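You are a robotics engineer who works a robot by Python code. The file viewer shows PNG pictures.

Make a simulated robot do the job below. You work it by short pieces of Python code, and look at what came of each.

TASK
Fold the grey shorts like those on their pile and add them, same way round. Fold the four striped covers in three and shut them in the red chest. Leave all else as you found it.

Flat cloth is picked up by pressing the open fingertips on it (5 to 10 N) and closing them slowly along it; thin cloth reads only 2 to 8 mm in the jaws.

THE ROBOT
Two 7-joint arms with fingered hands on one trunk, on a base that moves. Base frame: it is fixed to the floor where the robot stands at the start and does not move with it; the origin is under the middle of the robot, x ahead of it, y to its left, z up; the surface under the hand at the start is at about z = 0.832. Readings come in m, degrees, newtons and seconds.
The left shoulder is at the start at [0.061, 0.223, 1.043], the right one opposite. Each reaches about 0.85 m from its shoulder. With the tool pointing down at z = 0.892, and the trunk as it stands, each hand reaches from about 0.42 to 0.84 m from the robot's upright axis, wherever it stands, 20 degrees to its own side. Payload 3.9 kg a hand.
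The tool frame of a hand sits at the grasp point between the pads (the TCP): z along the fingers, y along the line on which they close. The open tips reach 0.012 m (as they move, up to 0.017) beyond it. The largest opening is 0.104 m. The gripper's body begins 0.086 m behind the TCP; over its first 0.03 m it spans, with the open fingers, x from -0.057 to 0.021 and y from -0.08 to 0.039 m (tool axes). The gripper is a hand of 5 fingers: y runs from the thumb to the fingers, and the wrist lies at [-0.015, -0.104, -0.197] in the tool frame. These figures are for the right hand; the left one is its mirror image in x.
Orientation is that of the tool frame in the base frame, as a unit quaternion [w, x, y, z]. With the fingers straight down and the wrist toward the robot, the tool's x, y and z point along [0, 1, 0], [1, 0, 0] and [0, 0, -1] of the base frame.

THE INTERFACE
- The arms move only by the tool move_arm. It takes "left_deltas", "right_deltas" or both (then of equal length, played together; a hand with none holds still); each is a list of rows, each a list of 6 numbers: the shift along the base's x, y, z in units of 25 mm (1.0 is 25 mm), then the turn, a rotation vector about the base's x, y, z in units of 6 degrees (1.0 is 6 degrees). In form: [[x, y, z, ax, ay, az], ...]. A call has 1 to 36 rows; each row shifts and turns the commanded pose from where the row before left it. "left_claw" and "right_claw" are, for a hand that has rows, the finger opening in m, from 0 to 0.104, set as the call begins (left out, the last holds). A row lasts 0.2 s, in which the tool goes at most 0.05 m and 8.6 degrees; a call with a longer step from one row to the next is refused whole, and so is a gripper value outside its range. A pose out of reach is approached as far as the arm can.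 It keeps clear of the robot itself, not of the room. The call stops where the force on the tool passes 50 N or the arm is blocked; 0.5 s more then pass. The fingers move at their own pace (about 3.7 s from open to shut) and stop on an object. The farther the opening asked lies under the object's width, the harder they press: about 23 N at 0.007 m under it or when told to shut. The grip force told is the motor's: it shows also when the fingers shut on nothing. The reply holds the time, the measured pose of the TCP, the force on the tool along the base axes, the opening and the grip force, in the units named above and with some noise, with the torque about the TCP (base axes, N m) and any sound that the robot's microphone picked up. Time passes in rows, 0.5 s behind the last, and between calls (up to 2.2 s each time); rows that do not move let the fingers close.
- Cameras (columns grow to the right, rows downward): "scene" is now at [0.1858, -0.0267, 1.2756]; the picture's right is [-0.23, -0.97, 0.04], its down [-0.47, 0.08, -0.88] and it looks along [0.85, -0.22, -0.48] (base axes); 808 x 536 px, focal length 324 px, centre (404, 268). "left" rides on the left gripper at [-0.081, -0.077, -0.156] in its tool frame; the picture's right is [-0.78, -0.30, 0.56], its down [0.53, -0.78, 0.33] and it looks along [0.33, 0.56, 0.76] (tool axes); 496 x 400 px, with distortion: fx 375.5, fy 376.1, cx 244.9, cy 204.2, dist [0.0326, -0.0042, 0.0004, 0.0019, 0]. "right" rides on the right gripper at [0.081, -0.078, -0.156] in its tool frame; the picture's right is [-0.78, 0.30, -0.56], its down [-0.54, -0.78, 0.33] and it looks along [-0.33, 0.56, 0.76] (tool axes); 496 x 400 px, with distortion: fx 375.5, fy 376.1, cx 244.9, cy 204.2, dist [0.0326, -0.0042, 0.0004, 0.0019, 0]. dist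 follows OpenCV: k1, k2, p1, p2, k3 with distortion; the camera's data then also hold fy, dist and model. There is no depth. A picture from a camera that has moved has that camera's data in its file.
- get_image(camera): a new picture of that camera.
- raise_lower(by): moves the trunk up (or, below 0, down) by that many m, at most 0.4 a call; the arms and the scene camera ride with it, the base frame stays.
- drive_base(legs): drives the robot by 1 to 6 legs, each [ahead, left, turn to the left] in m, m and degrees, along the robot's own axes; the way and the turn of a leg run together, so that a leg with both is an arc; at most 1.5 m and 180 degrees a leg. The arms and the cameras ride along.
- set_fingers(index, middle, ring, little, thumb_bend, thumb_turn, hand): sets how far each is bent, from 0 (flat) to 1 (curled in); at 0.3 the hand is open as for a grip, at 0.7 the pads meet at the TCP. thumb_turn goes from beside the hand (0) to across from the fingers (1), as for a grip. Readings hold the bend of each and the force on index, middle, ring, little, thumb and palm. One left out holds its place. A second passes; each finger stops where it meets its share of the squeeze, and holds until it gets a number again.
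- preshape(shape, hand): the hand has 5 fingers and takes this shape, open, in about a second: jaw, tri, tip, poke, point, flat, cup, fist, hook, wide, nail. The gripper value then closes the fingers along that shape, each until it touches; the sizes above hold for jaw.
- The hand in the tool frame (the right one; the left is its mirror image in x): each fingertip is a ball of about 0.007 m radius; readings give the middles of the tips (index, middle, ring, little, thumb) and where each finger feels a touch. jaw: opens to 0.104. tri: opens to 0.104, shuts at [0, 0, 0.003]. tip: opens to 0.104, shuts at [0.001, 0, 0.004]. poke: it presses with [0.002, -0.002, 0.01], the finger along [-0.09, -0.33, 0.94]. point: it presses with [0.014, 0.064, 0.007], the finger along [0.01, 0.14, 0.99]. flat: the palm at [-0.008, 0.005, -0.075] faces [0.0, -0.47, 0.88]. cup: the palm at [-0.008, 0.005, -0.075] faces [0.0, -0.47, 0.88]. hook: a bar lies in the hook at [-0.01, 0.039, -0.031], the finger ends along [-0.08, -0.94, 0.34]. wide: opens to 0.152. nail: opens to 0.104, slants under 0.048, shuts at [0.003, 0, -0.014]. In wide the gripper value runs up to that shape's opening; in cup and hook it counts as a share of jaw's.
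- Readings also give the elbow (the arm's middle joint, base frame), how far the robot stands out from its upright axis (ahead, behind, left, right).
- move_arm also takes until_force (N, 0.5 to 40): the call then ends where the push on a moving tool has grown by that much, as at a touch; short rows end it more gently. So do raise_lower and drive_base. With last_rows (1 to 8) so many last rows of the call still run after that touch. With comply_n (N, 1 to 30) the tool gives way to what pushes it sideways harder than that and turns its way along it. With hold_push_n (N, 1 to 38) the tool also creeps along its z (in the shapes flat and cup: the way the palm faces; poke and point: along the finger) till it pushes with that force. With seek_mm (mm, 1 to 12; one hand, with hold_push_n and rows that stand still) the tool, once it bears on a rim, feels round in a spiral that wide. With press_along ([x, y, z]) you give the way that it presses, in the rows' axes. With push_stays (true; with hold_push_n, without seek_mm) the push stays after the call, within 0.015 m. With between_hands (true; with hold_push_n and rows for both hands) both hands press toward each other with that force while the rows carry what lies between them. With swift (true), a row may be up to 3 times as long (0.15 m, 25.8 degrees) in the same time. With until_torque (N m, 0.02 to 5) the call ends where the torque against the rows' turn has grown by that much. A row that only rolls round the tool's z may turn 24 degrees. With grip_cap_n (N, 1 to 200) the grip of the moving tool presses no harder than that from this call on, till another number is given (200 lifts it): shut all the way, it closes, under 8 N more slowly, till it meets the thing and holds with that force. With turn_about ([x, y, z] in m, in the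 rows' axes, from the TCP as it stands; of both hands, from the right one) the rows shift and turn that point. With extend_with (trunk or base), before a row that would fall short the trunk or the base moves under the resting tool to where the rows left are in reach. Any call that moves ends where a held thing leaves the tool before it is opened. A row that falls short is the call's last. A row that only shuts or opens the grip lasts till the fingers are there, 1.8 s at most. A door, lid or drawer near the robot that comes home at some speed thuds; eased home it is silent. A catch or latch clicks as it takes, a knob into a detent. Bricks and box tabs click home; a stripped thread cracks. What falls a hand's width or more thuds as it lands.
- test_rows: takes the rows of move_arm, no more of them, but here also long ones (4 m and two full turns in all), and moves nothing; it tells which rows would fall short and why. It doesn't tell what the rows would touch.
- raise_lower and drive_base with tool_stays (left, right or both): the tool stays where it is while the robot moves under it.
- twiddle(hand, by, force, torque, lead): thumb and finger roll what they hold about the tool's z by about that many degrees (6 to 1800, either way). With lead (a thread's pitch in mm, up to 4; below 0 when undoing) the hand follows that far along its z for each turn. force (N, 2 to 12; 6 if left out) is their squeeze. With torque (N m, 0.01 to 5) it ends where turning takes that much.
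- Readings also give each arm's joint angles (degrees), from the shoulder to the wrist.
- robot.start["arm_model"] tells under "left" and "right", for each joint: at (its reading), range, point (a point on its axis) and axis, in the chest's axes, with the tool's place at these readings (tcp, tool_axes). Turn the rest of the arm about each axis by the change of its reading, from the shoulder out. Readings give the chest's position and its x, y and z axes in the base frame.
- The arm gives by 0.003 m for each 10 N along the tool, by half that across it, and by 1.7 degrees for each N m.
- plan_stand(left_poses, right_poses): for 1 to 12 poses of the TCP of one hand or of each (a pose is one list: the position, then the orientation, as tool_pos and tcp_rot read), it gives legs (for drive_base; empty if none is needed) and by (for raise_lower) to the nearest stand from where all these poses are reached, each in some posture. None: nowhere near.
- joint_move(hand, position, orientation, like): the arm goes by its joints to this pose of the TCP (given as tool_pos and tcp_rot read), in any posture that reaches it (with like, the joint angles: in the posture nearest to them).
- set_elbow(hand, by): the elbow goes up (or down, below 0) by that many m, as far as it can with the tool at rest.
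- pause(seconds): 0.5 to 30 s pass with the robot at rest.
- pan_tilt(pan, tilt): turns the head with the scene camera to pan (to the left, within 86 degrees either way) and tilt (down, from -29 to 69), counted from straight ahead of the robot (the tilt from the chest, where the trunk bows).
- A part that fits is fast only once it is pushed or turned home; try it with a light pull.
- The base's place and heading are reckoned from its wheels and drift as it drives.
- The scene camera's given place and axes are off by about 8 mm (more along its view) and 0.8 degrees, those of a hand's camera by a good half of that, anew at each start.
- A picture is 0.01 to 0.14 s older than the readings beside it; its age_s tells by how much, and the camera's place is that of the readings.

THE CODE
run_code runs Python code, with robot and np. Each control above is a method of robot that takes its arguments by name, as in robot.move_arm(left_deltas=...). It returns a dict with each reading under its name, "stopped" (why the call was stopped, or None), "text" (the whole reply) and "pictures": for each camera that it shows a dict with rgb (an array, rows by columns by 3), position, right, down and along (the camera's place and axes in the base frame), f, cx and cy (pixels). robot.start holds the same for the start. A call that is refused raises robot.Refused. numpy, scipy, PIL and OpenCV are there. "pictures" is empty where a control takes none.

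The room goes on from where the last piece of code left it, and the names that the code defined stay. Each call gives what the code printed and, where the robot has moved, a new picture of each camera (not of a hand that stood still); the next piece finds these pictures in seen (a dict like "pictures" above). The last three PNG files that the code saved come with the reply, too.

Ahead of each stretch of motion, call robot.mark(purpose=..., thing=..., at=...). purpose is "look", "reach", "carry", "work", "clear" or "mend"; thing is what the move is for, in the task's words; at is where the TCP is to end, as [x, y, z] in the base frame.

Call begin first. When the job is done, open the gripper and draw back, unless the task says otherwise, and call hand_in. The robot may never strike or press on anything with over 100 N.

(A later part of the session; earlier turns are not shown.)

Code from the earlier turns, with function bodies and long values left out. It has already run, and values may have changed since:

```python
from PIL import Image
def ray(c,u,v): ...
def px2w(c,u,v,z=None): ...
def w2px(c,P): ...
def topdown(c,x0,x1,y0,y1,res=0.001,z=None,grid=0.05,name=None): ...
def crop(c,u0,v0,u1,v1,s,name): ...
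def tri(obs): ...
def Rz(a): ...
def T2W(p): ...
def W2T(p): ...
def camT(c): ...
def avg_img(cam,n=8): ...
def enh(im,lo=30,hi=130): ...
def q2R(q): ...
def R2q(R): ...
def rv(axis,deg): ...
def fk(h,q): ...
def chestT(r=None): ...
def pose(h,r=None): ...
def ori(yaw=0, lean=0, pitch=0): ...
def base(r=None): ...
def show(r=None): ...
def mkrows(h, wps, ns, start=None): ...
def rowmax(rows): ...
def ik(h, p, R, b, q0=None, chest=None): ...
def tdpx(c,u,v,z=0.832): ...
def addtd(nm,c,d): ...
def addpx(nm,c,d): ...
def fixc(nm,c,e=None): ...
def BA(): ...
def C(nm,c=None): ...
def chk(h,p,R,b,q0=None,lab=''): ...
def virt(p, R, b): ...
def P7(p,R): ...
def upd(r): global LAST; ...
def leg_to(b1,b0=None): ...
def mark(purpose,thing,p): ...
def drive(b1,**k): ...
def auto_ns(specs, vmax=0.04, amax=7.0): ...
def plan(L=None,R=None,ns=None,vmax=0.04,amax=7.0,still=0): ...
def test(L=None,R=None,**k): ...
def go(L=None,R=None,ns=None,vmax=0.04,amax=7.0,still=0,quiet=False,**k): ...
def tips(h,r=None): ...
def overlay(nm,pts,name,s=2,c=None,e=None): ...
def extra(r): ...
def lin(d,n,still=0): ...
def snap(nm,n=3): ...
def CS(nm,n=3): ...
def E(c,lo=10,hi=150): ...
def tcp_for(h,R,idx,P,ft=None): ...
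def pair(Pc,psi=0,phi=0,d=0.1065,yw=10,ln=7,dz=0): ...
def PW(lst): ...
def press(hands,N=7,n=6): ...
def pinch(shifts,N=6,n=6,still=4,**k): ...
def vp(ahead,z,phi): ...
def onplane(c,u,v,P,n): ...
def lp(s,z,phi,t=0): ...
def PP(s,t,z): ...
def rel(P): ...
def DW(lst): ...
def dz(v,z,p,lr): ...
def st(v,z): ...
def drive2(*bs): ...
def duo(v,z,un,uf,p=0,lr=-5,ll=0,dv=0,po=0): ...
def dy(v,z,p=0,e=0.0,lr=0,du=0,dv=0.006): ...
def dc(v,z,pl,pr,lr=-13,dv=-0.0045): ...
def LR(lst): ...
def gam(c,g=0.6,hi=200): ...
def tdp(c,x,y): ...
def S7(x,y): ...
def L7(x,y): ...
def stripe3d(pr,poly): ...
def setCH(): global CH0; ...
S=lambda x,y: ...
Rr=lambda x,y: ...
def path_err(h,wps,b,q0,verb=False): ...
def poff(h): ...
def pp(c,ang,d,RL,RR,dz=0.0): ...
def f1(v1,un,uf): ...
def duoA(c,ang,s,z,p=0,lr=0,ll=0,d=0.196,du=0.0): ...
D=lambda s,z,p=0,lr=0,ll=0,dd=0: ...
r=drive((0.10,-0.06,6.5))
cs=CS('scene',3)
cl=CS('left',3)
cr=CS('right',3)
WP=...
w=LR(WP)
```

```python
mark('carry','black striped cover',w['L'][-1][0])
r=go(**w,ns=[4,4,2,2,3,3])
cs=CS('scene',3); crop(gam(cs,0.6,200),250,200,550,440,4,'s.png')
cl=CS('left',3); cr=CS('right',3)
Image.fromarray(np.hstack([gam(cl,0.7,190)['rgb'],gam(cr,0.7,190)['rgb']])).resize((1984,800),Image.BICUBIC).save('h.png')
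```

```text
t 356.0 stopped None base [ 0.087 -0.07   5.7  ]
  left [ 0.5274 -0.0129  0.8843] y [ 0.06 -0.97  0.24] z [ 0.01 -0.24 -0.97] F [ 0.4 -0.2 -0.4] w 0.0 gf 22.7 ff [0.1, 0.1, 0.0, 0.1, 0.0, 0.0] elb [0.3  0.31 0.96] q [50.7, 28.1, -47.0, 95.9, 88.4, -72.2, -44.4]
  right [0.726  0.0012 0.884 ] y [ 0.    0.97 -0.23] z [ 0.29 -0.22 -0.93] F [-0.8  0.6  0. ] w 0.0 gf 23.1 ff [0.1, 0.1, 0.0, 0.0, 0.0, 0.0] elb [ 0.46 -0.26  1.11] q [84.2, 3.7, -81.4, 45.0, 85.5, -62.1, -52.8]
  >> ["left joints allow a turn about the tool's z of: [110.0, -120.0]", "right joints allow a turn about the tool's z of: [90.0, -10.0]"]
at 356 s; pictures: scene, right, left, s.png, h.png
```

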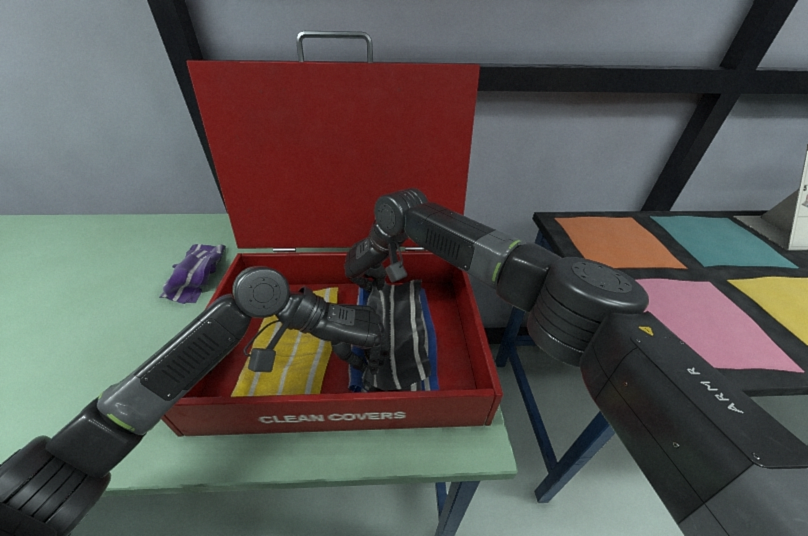

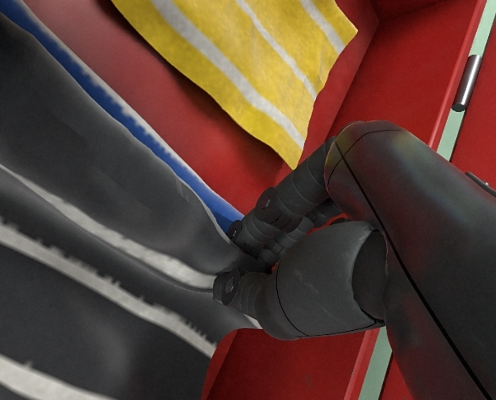

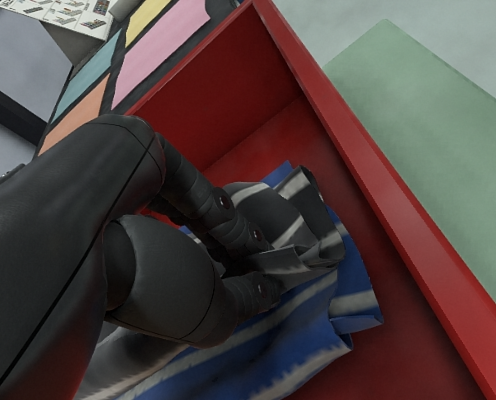

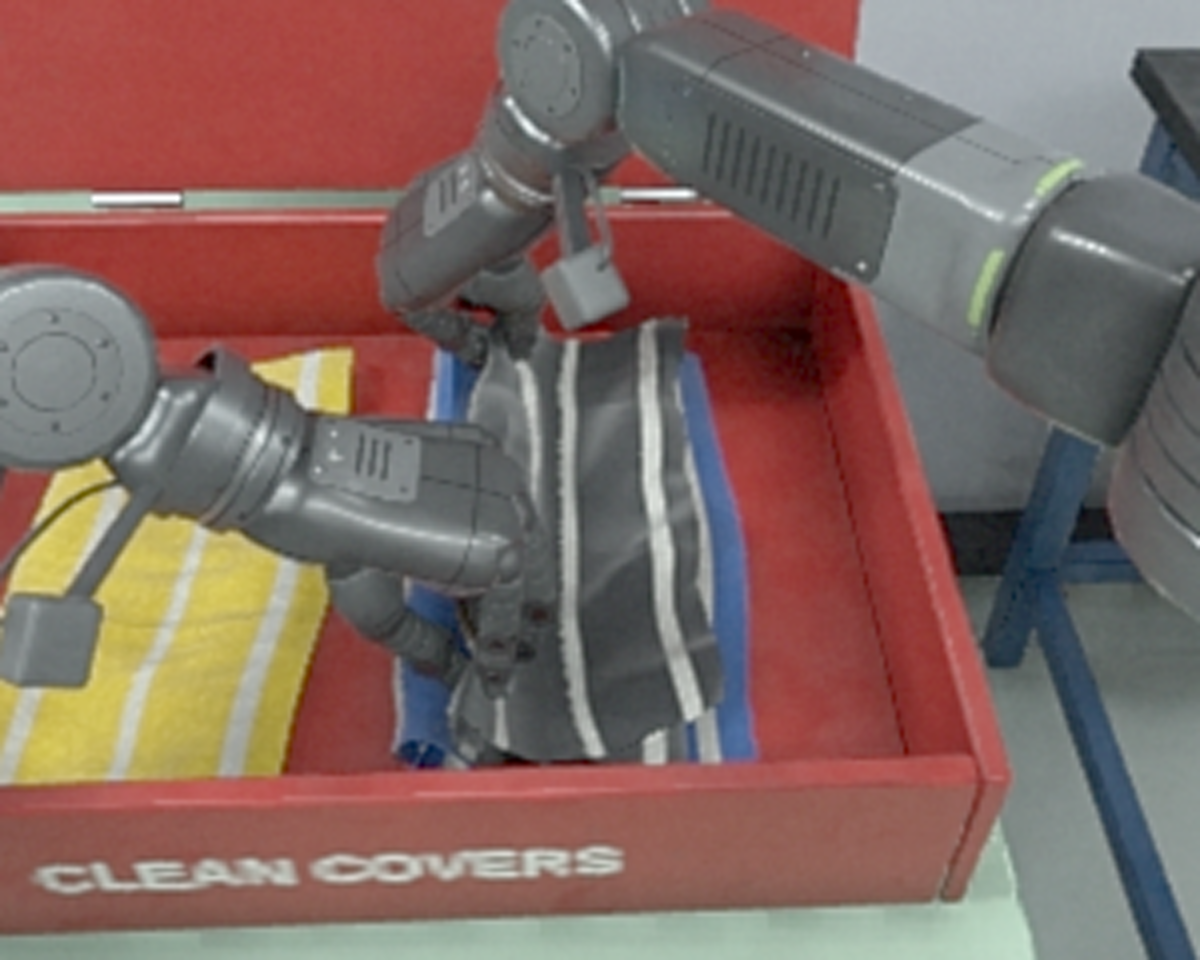

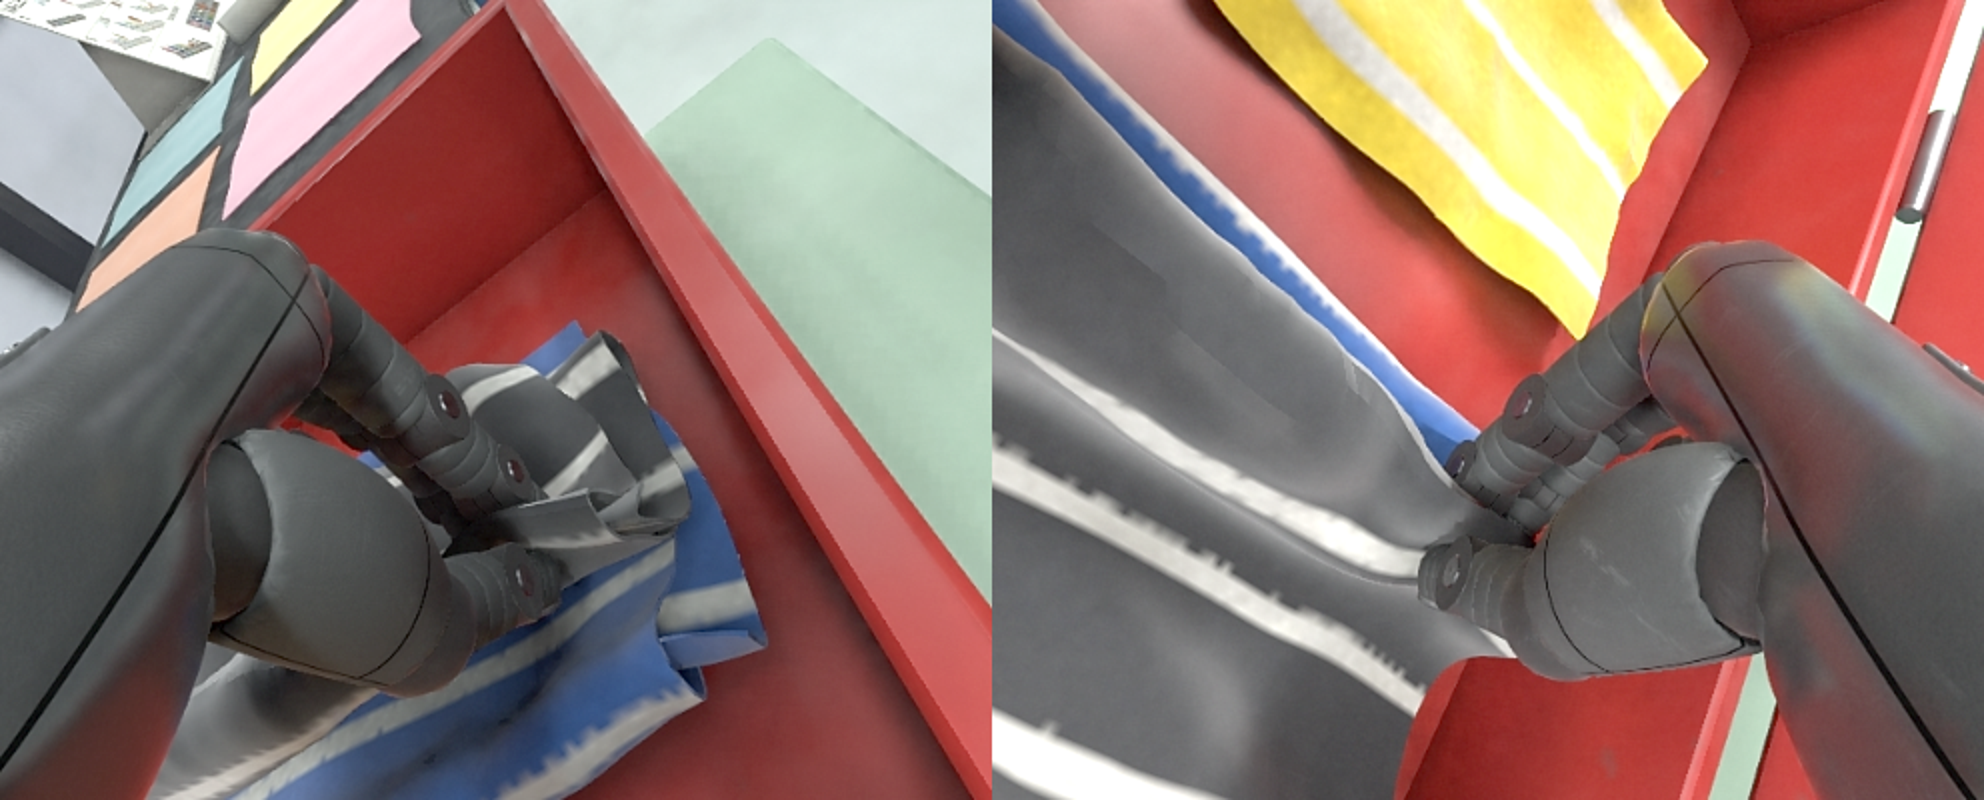

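```python
w=LR([D(0.043,0.887,14,-16),D(0.052,0.905,12,-16),D(0.075,0.99,4,-12)])
mark('clear','black striped cover',w['L'][-1][0])
r=go(**w,ns=[3,2,3],left_claw=0.045,right_claw=0.045)
cs=CS('scene',3); crop(gam(cs,0.6,200),130,200,550,440,3,'s.png')
cl=CS('left',3); cr=CS('right',3)
Image.fromarray(np.hstack([gam(cl,0.7,190)['rgb'],gam(cr,0.7,190)['rgb']])).resize((1984,800),Image.BICUBIC).save('h.png')
topdown(gam(cs,0.7,220),0.4,0.9,-0.25,0.3,res=0.0006,z=0.87,name='td.png');
```

```text
t 358.9 stopped None base [ 0.087 -0.07   5.7  ]
  left [0.5244 0.0284 0.99  ] y [ 0.07 -0.99  0.08] z [ 0.01 -0.08 -1.  ] F [-0.1 -0.2 -0.1] w 0.0456 gf 0.1 ff [0.1, 0.1, 0.0, 0.0, 0.1, 0.1] elb [0.34 0.33 1.03] q [65.4, 30.3, -45.3, 99.5, 92.0, -86.6, -32.4]
  right [0.7234 0.0411 0.9899] y [-0.05  1.   -0.07] z [ 0.21 -0.06 -0.98] F [-0.   0.6  0.1] w 0.0442 gf 0.0 ff [0.1, 0.0, 0.0, 0.0, 0.0, 0.1] elb [ 0.46 -0.23  1.16] q [93.2, -1.9, -76.2, 33.3, 99.3, -69.6, -59.6]
  >> ["left joints allow a turn about the tool's z of: [140.0, -190.0]", "right joints allow a turn about the tool's z of: [100.0, 0.0]"]
at 359 s; pictures: scene, right, left, s.png, h.png, td.png
```

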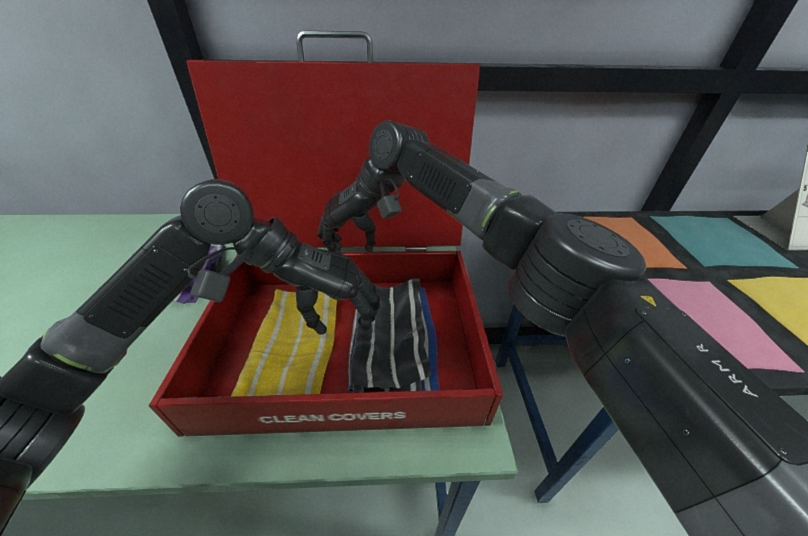

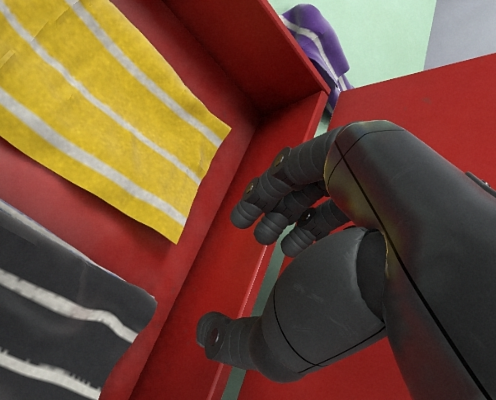

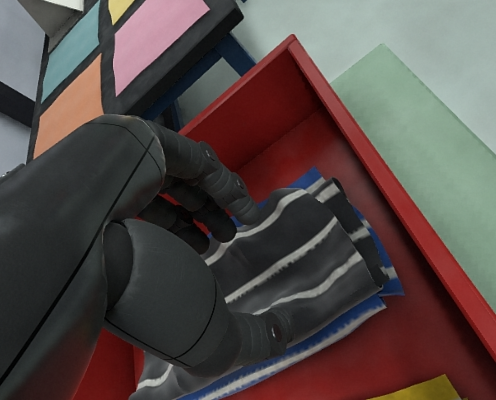

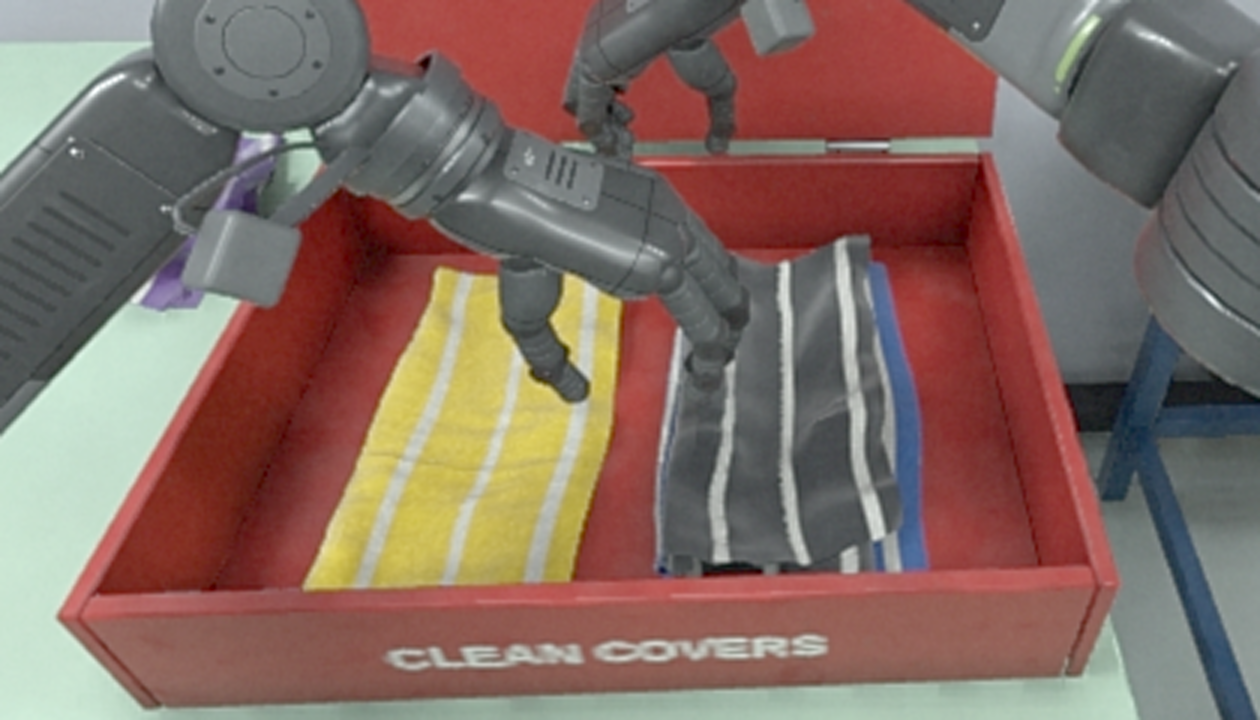

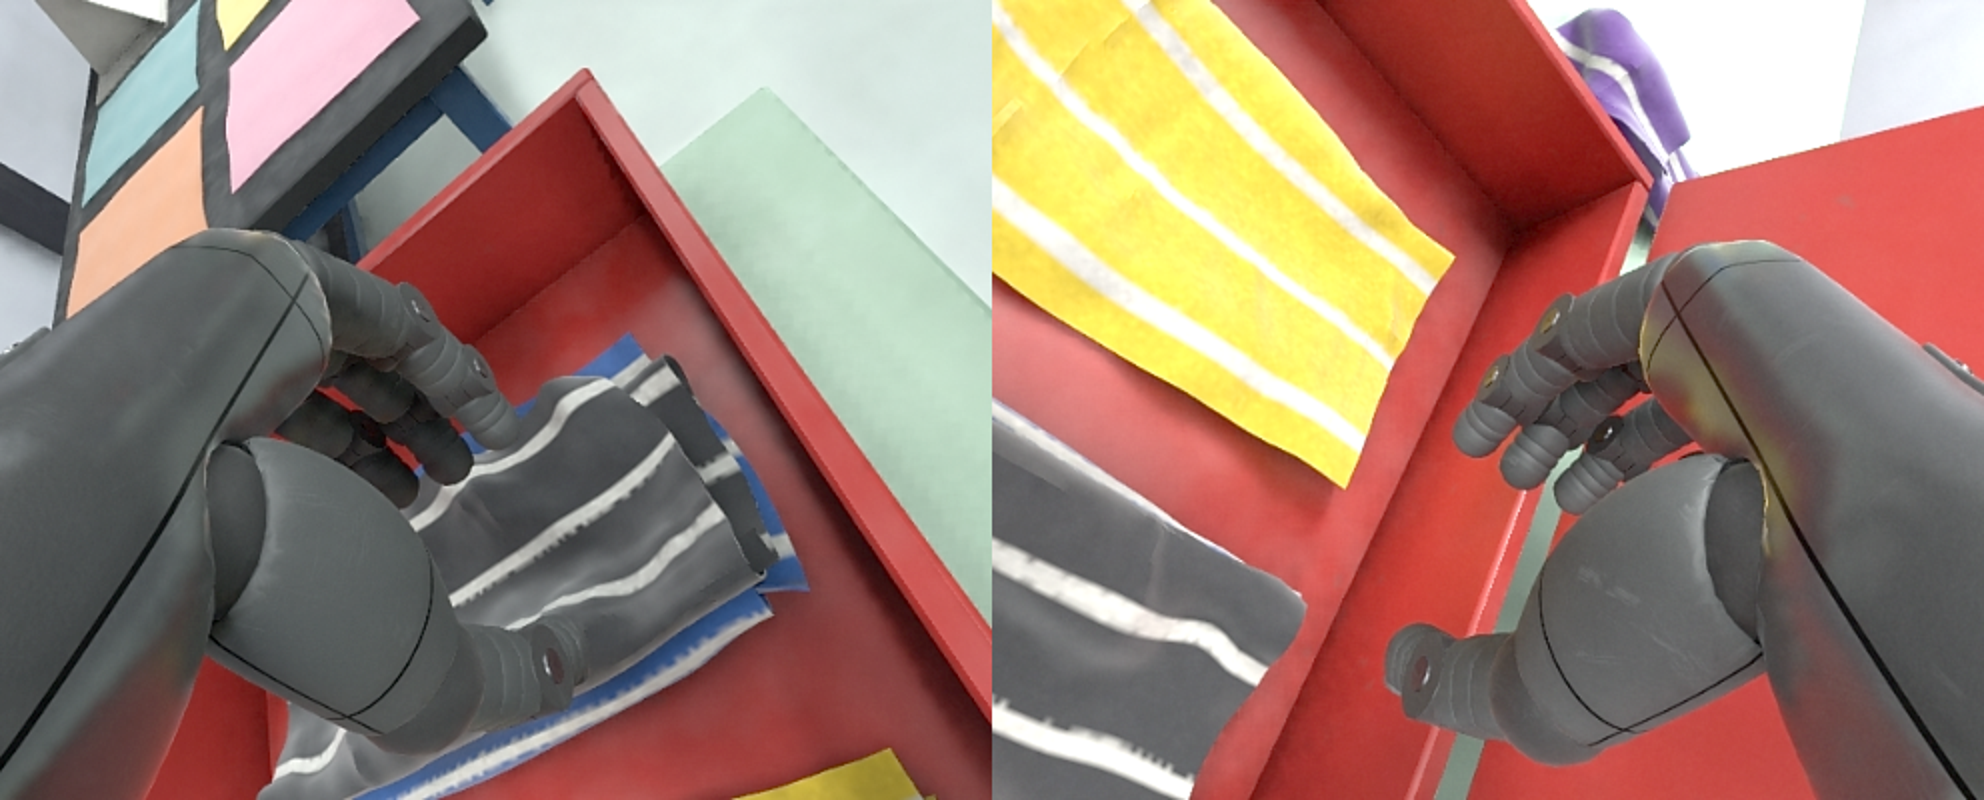

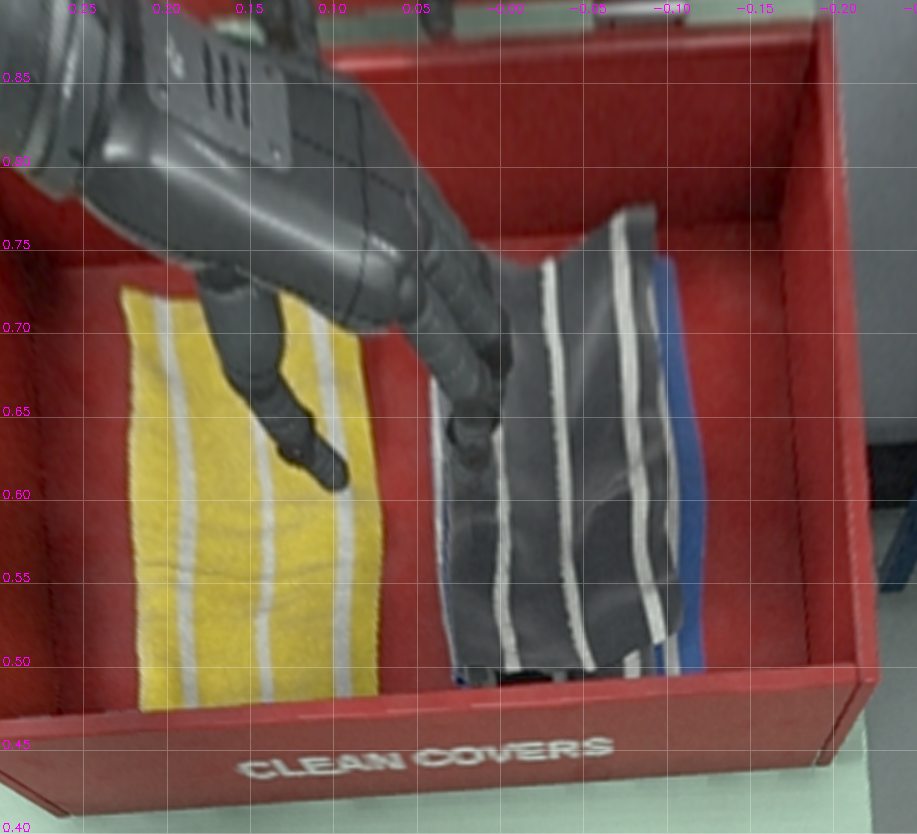

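```python
bT=(0.14,0.55,0.0)
tl=virt([0.68,0.60,0.985],ori(-65,5,0),bT); tr=virt([0.56,0.33,1.03],ori(55,0,0),bT)
print(tl[0],tr[0])
t=test(L=[tl],R=[tr],ns=[8])
if 'every row is in reach' in t['text']:
    mark('reach','purple striped cover',[0.765,0.49,0.838])
    go(L=[tl],R=[tr],ns=[8],quiet=True)
    r=drive(bT); show(); extra(r)
    cs=CS('scene',4); cl=CS('left',3); cr=CS('right',3)
    x,y=w2px(cs,[0.84,0.45,0.84]).astype(int); crop(gam(cs,0.8,220),x-70,y-60,x+70,y+60,8,'s.png')
    Image.fromarray(np.hstack([gam(cl,0.8,220)['rgb'],gam(cr,0.8,220)['rgb']])).resize((1984,800),Image.BICUBIC).save('h.png')
```

```text
[0.61901135 0.03334395 0.985     ] [ 0.52642101 -0.24723942  1.03      ]
TEST every row is in reach
left fingertips at the last pose, as now bent (base frame): [[0.585, -0.232, 0.981], [0.602, -0.229, 0.982], [0.619, -0.227, 0.988], [0.633, -0.227, 1.001], [0.582, -0.171, 0.982]]
right fingertips at the last pose, as now bent (base frame): [[0.415, -0.403, 1.026], [0.426, -0.416, 1.026], [0.436, -0.429, 1.03], [0.447, -0.44, 1.042], [0.371, -0.446, 1.027]]
  >> ["left joints allow a turn about the tool's z of: [90.0, -200.0]", "right joints allow a turn about the tool's z of: [180.0, -170.0]"]
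t 365.8 stopped None base [0.134 0.551 0.9  ]
  left [0.6723 0.6152 0.9854] y [ 0.44 -0.9  -0.  ] z [ 0.08  0.04 -1.  ] F [ 0.1 -0.3 -0.1] w 0.0456 gf 0.0 ff [0.1, 0.0, 0.0, 0.0, 0.0, 0.0] elb [0.44 0.91 1.05] q [70.9, 25.5, -50.4, 90.4, 71.4, -80.8, -14.0]
  right [0.5569 0.3433 1.0297] y [0.56 0.83 0.  ] z [ 0.  0. -1.] F [-0.   0.3  0.2] w 0.0442 gf 0.0 ff [0.1, 0.1, 0.0, 0.0, 0.1, 0.1] elb [0.31 0.03 1.15] q [91.5, 68.6, -73.4, 117.4, 100.2, -66.6, -5.9]
at 366 s; pictures: scene, right, left, s.png, h.png
```

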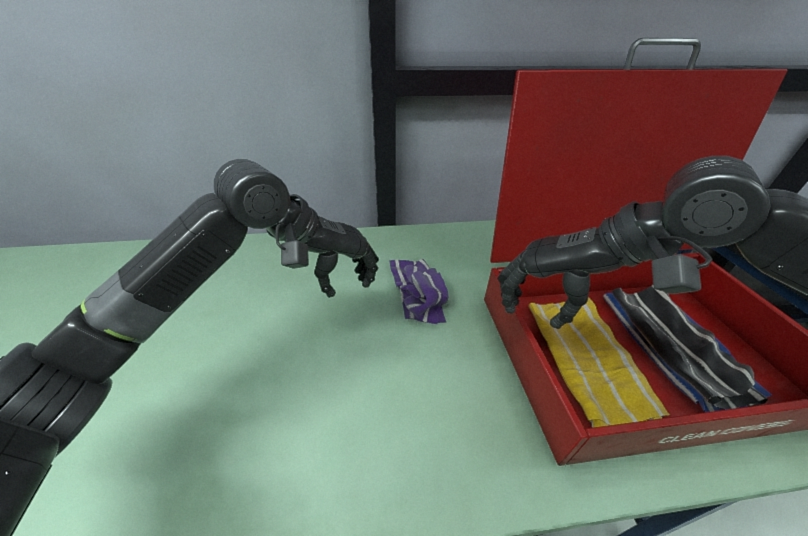

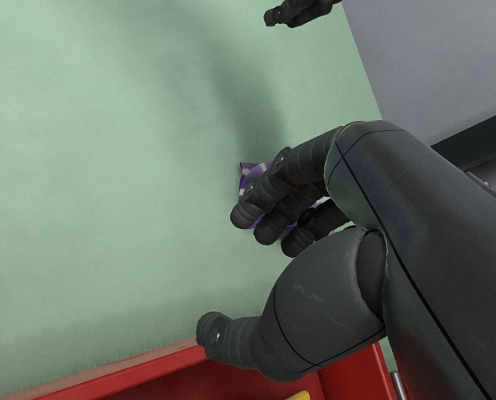

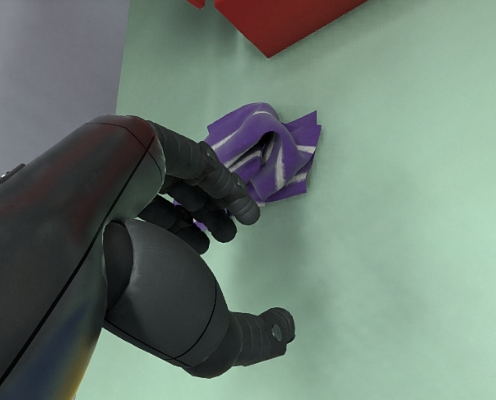

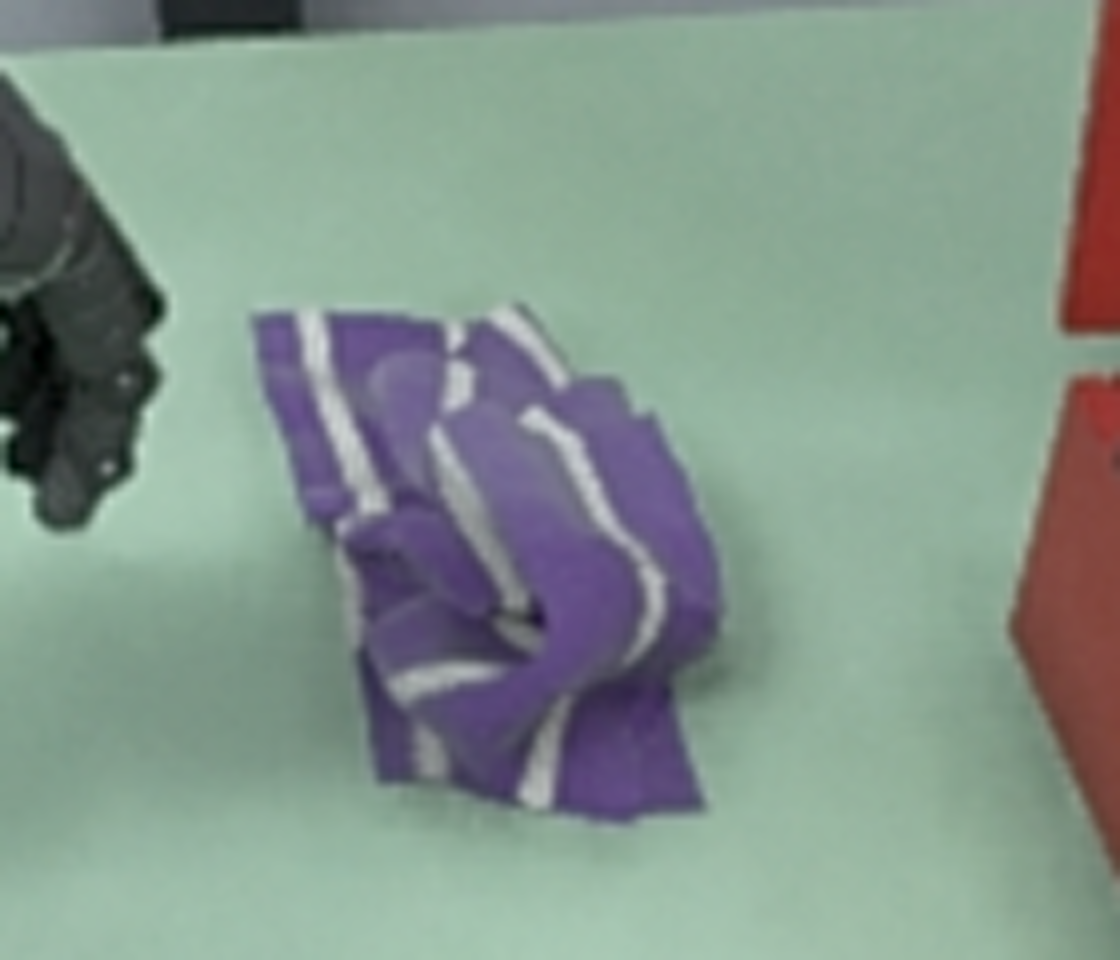

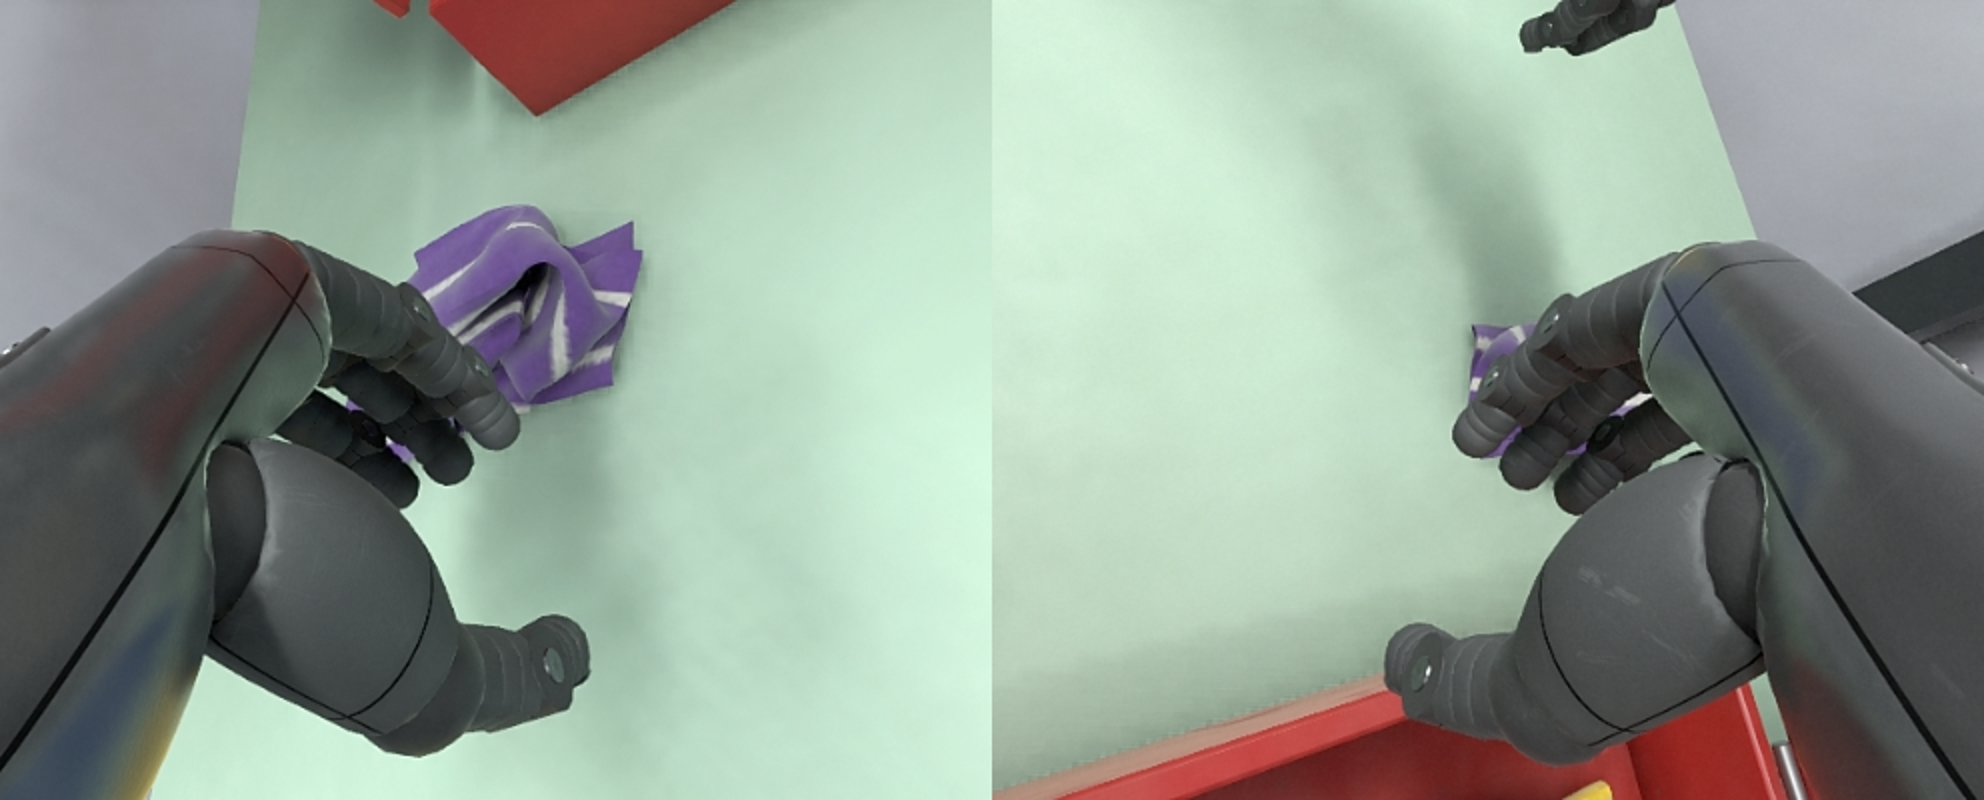

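```python
cl=CS('left',6); cs=CS('scene',6)
crop(gam(cl,0.9,200),165,85,335,245,7,'l.png')
topdown(gam(cs,0.9,200),0.68,1.04,0.33,0.62,res=0.0004,z=0.824,grid=0.02,name='td.png');
topdown(gam(cl,0.9,200),0.68,1.04,0.33,0.62,res=0.0004,z=0.824,grid=0.02,name='td2.png');
```

```text
at 366 s; pictures: l.png, td.png, td2.png
```

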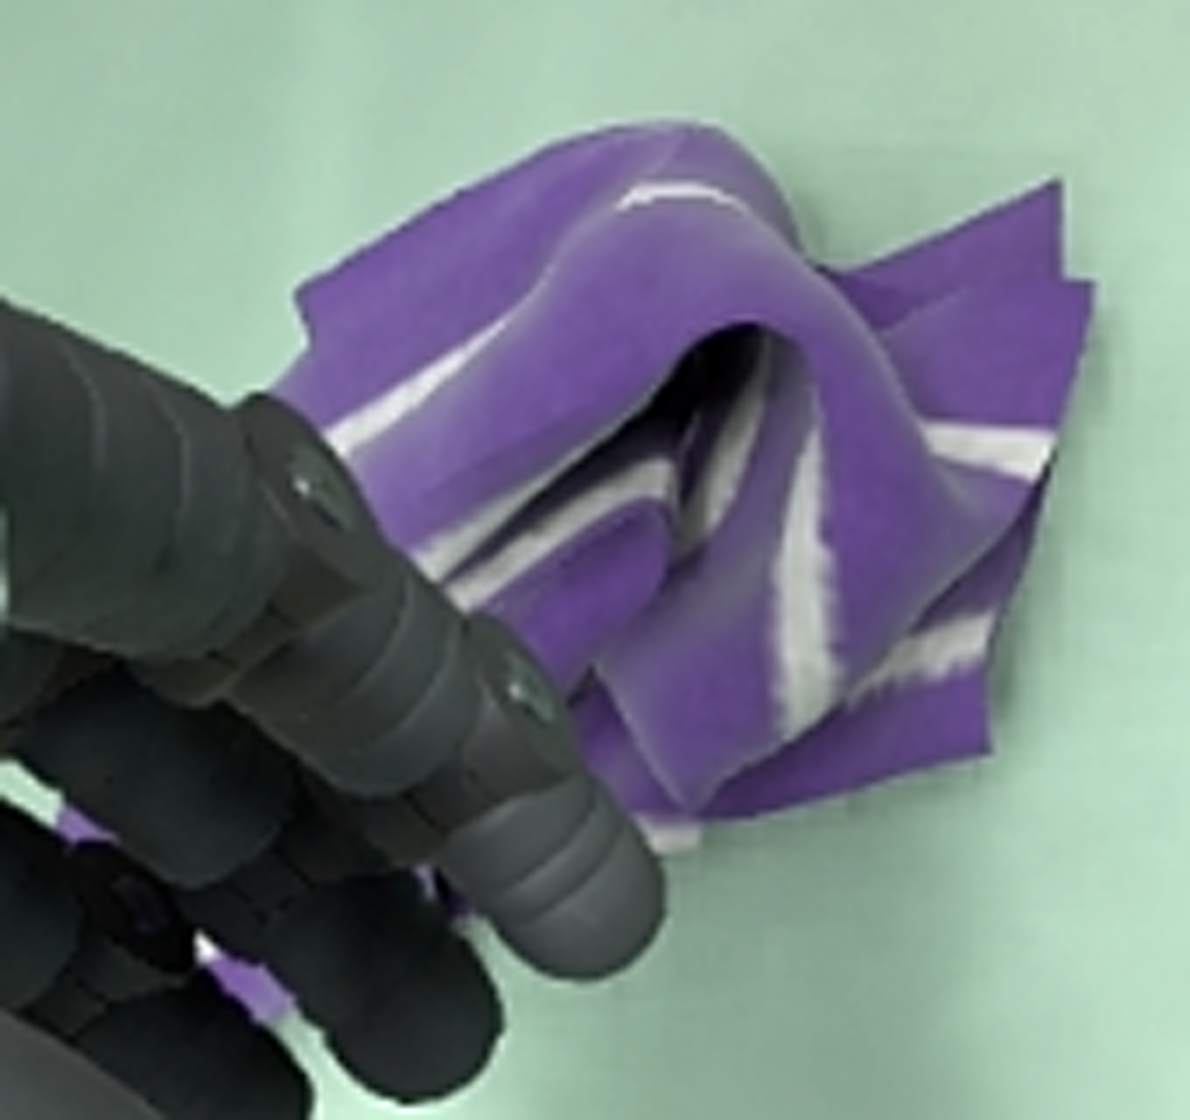

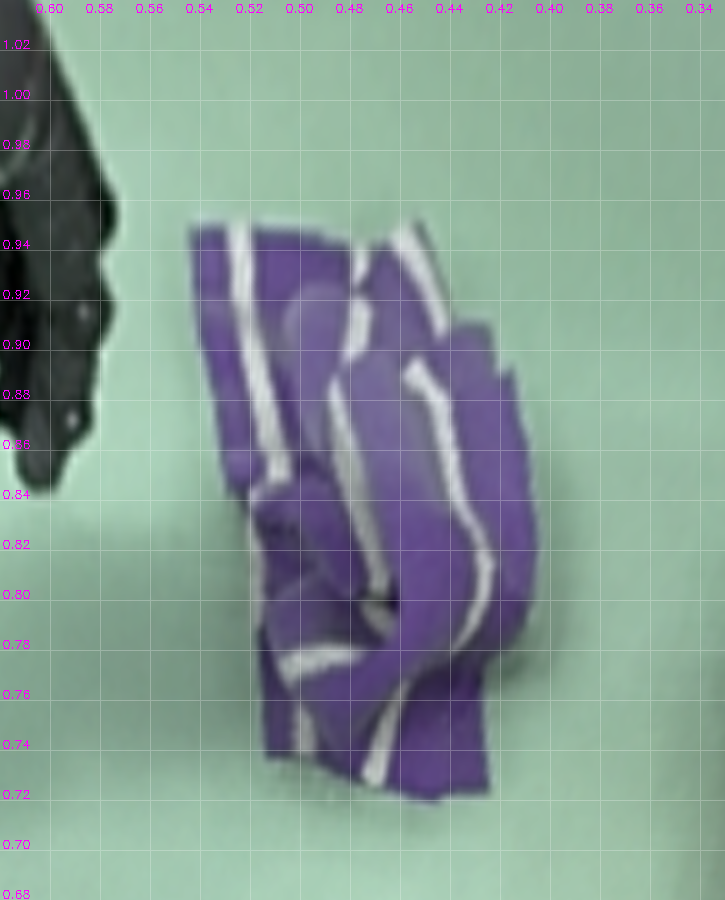

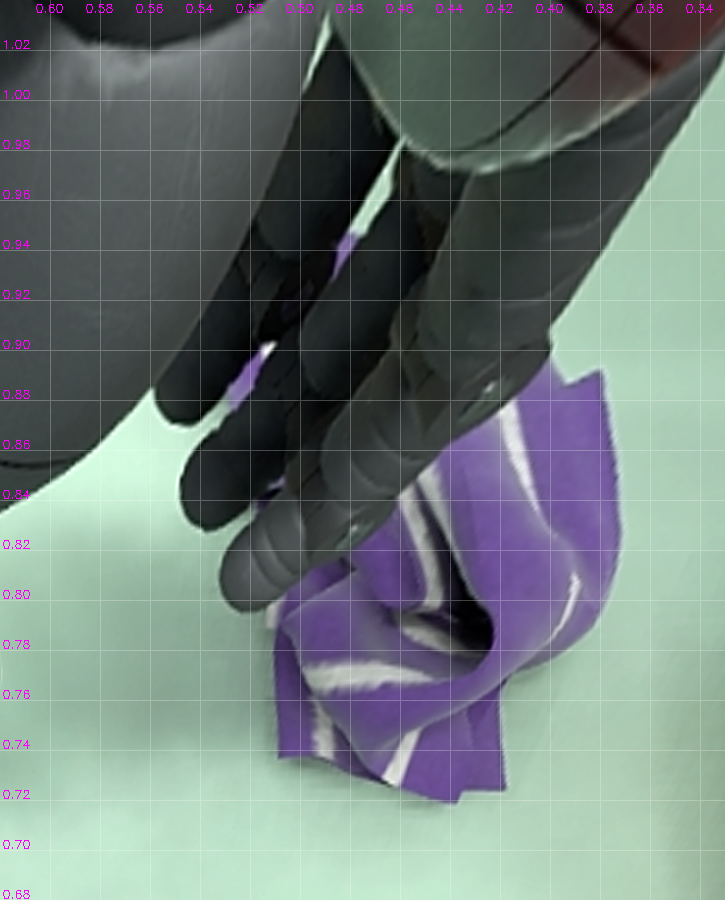

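```python
x0,y0=x-70,y-60
S=lambda a,b:(cs,a/8+x0-0.44,b/8+y0-0.44); Lc=lambda a,b:(cl,a/7+165-0.43,b/7+85-0.43)
for lab,a,b in [('corner',(380,780),(990,750)),('fold tip',(366,640),(690,810)),('stripe end',(395,698),(805,730)),('s1 near',(435,778),(990,640)),('s2 near',(535,805),(1045,455)),('fold near',(635,820),(1093,285)),('R corner',(706,808),(1058,182)),('arch stripe',(655,600),(670,190)),('far right',(655,415),(296,295))]:
    P,e=tri([S(*a),Lc(*b)]); print(lab,np.round(P,3),e)
```

```text
corner [0.731 0.513 0.833] [array([ 0.2, -0.4]), array([0.8, 0.5])]
fold tip [0.779 0.515 0.839] [array([ 0.1, -0.3]), array([0.7, 0.4])]
stripe end [0.757 0.507 0.84 ] [array([ 0.3, -0.8]), array([1.7, 0.9])]
s1 near [0.728 0.498 0.836] [array([ 0.2, -0.5]), array([1.1, 0.7])]
s2 near [0.72  0.472 0.835] [array([ 0.3, -0.8]), array([1.6, 0.9])]
fold near [0.713 0.446 0.834] [array([ 0.2, -0.4]), array([0.8, 0.5])]
R corner [0.719 0.425 0.831] [array([ 0.2, -0.6]), array([1.2, 0.6])]
arch stripe [0.754 0.438 0.878] [array([ 0.2, -1.1]), array([2.3, 0.9])]
far right [0.832 0.427 0.876] [array([ 0.1, -0.8]), array([1.6, 0.4])]
at 366 s; pictures: none, as the robot has not moved
```

```python
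Rs=ori(-25,0,-4)
ft=np.array([[-0.006,0.052,0.004],[0.011,0.052,0.005]])
pm=np.array([0.737,0.499,0.842])-Rs@ft.mean(0); print(pm)
W=[(pm+[-0.008,0.025,0.06],ori(-35,0,-2)),(pm+[-0.002,0.003,0.018],Rs),(pm,Rs)]
t=test(L=W,ns=[5,2,2])
mark('reach','purple striped cover',pm)
r=go(L=W,ns=[5,2,2],left_claw=0.09)
print(tips('left'))
cl=CS('left',3); cs=CS('scene',3)
crop(gam(cl,0.9,200),100,60,400,360,4,'l.png'); crop(gam(cs,0.8,220),x0,y0,x0+140,y0+120,8,'s.png')
```

```text
[0.68921474 0.51852419 0.85011637]
TEST every row is in reach
left fingertips at the last pose, as now bent (base frame): [[0.85, 0.196, 0.844], [0.863, 0.209, 0.844], [0.875, 0.22, 0.848], [0.888, 0.228, 0.86], [0.813, 0.245, 0.849]]
t 368.7 stopped None base [0.134 0.552 0.8  ]
  left [0.6904 0.5189 0.8496] y [ 0.9  -0.42 -0.07] z [-0.06  0.03 -1.  ] F [-0.1 -0.1  0. ] w 0.09 gf 0.0 ff [0.1, 0.0, 0.0, 0.0, 0.0, 0.1] elb [0.44 0.81 0.99] q [62.0, 8.6, -61.2, 79.6, 36.7, -76.2, 32.2]
  right [0.5568 0.3428 1.0297] y [0.56 0.83 0.  ] z [ 0.  0. -1.] F [0.1 0.5 0. ] w 0.0442 gf 0.1 ff [0.0, 0.0, 0.0, 0.1, 0.0, 0.1] elb [0.31 0.03 1.16] q [91.6, 68.5, -73.4, 117.4, 100.1, -66.6, -5.8]
  >> ["left joints allow a turn about the tool's z of: [80.0, -90.0]"]
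[[0.73360785 0.49190998 0.84214615]
 [0.74188723 0.5072467  0.84185152]
 [0.7492275  0.52178965 0.84559891]
 [0.75596361 0.53522824 0.86227941]
 [0.64244621 0.5414112  0.85067934]]
at 369 s; pictures: scene, left, l.png, s.png
```

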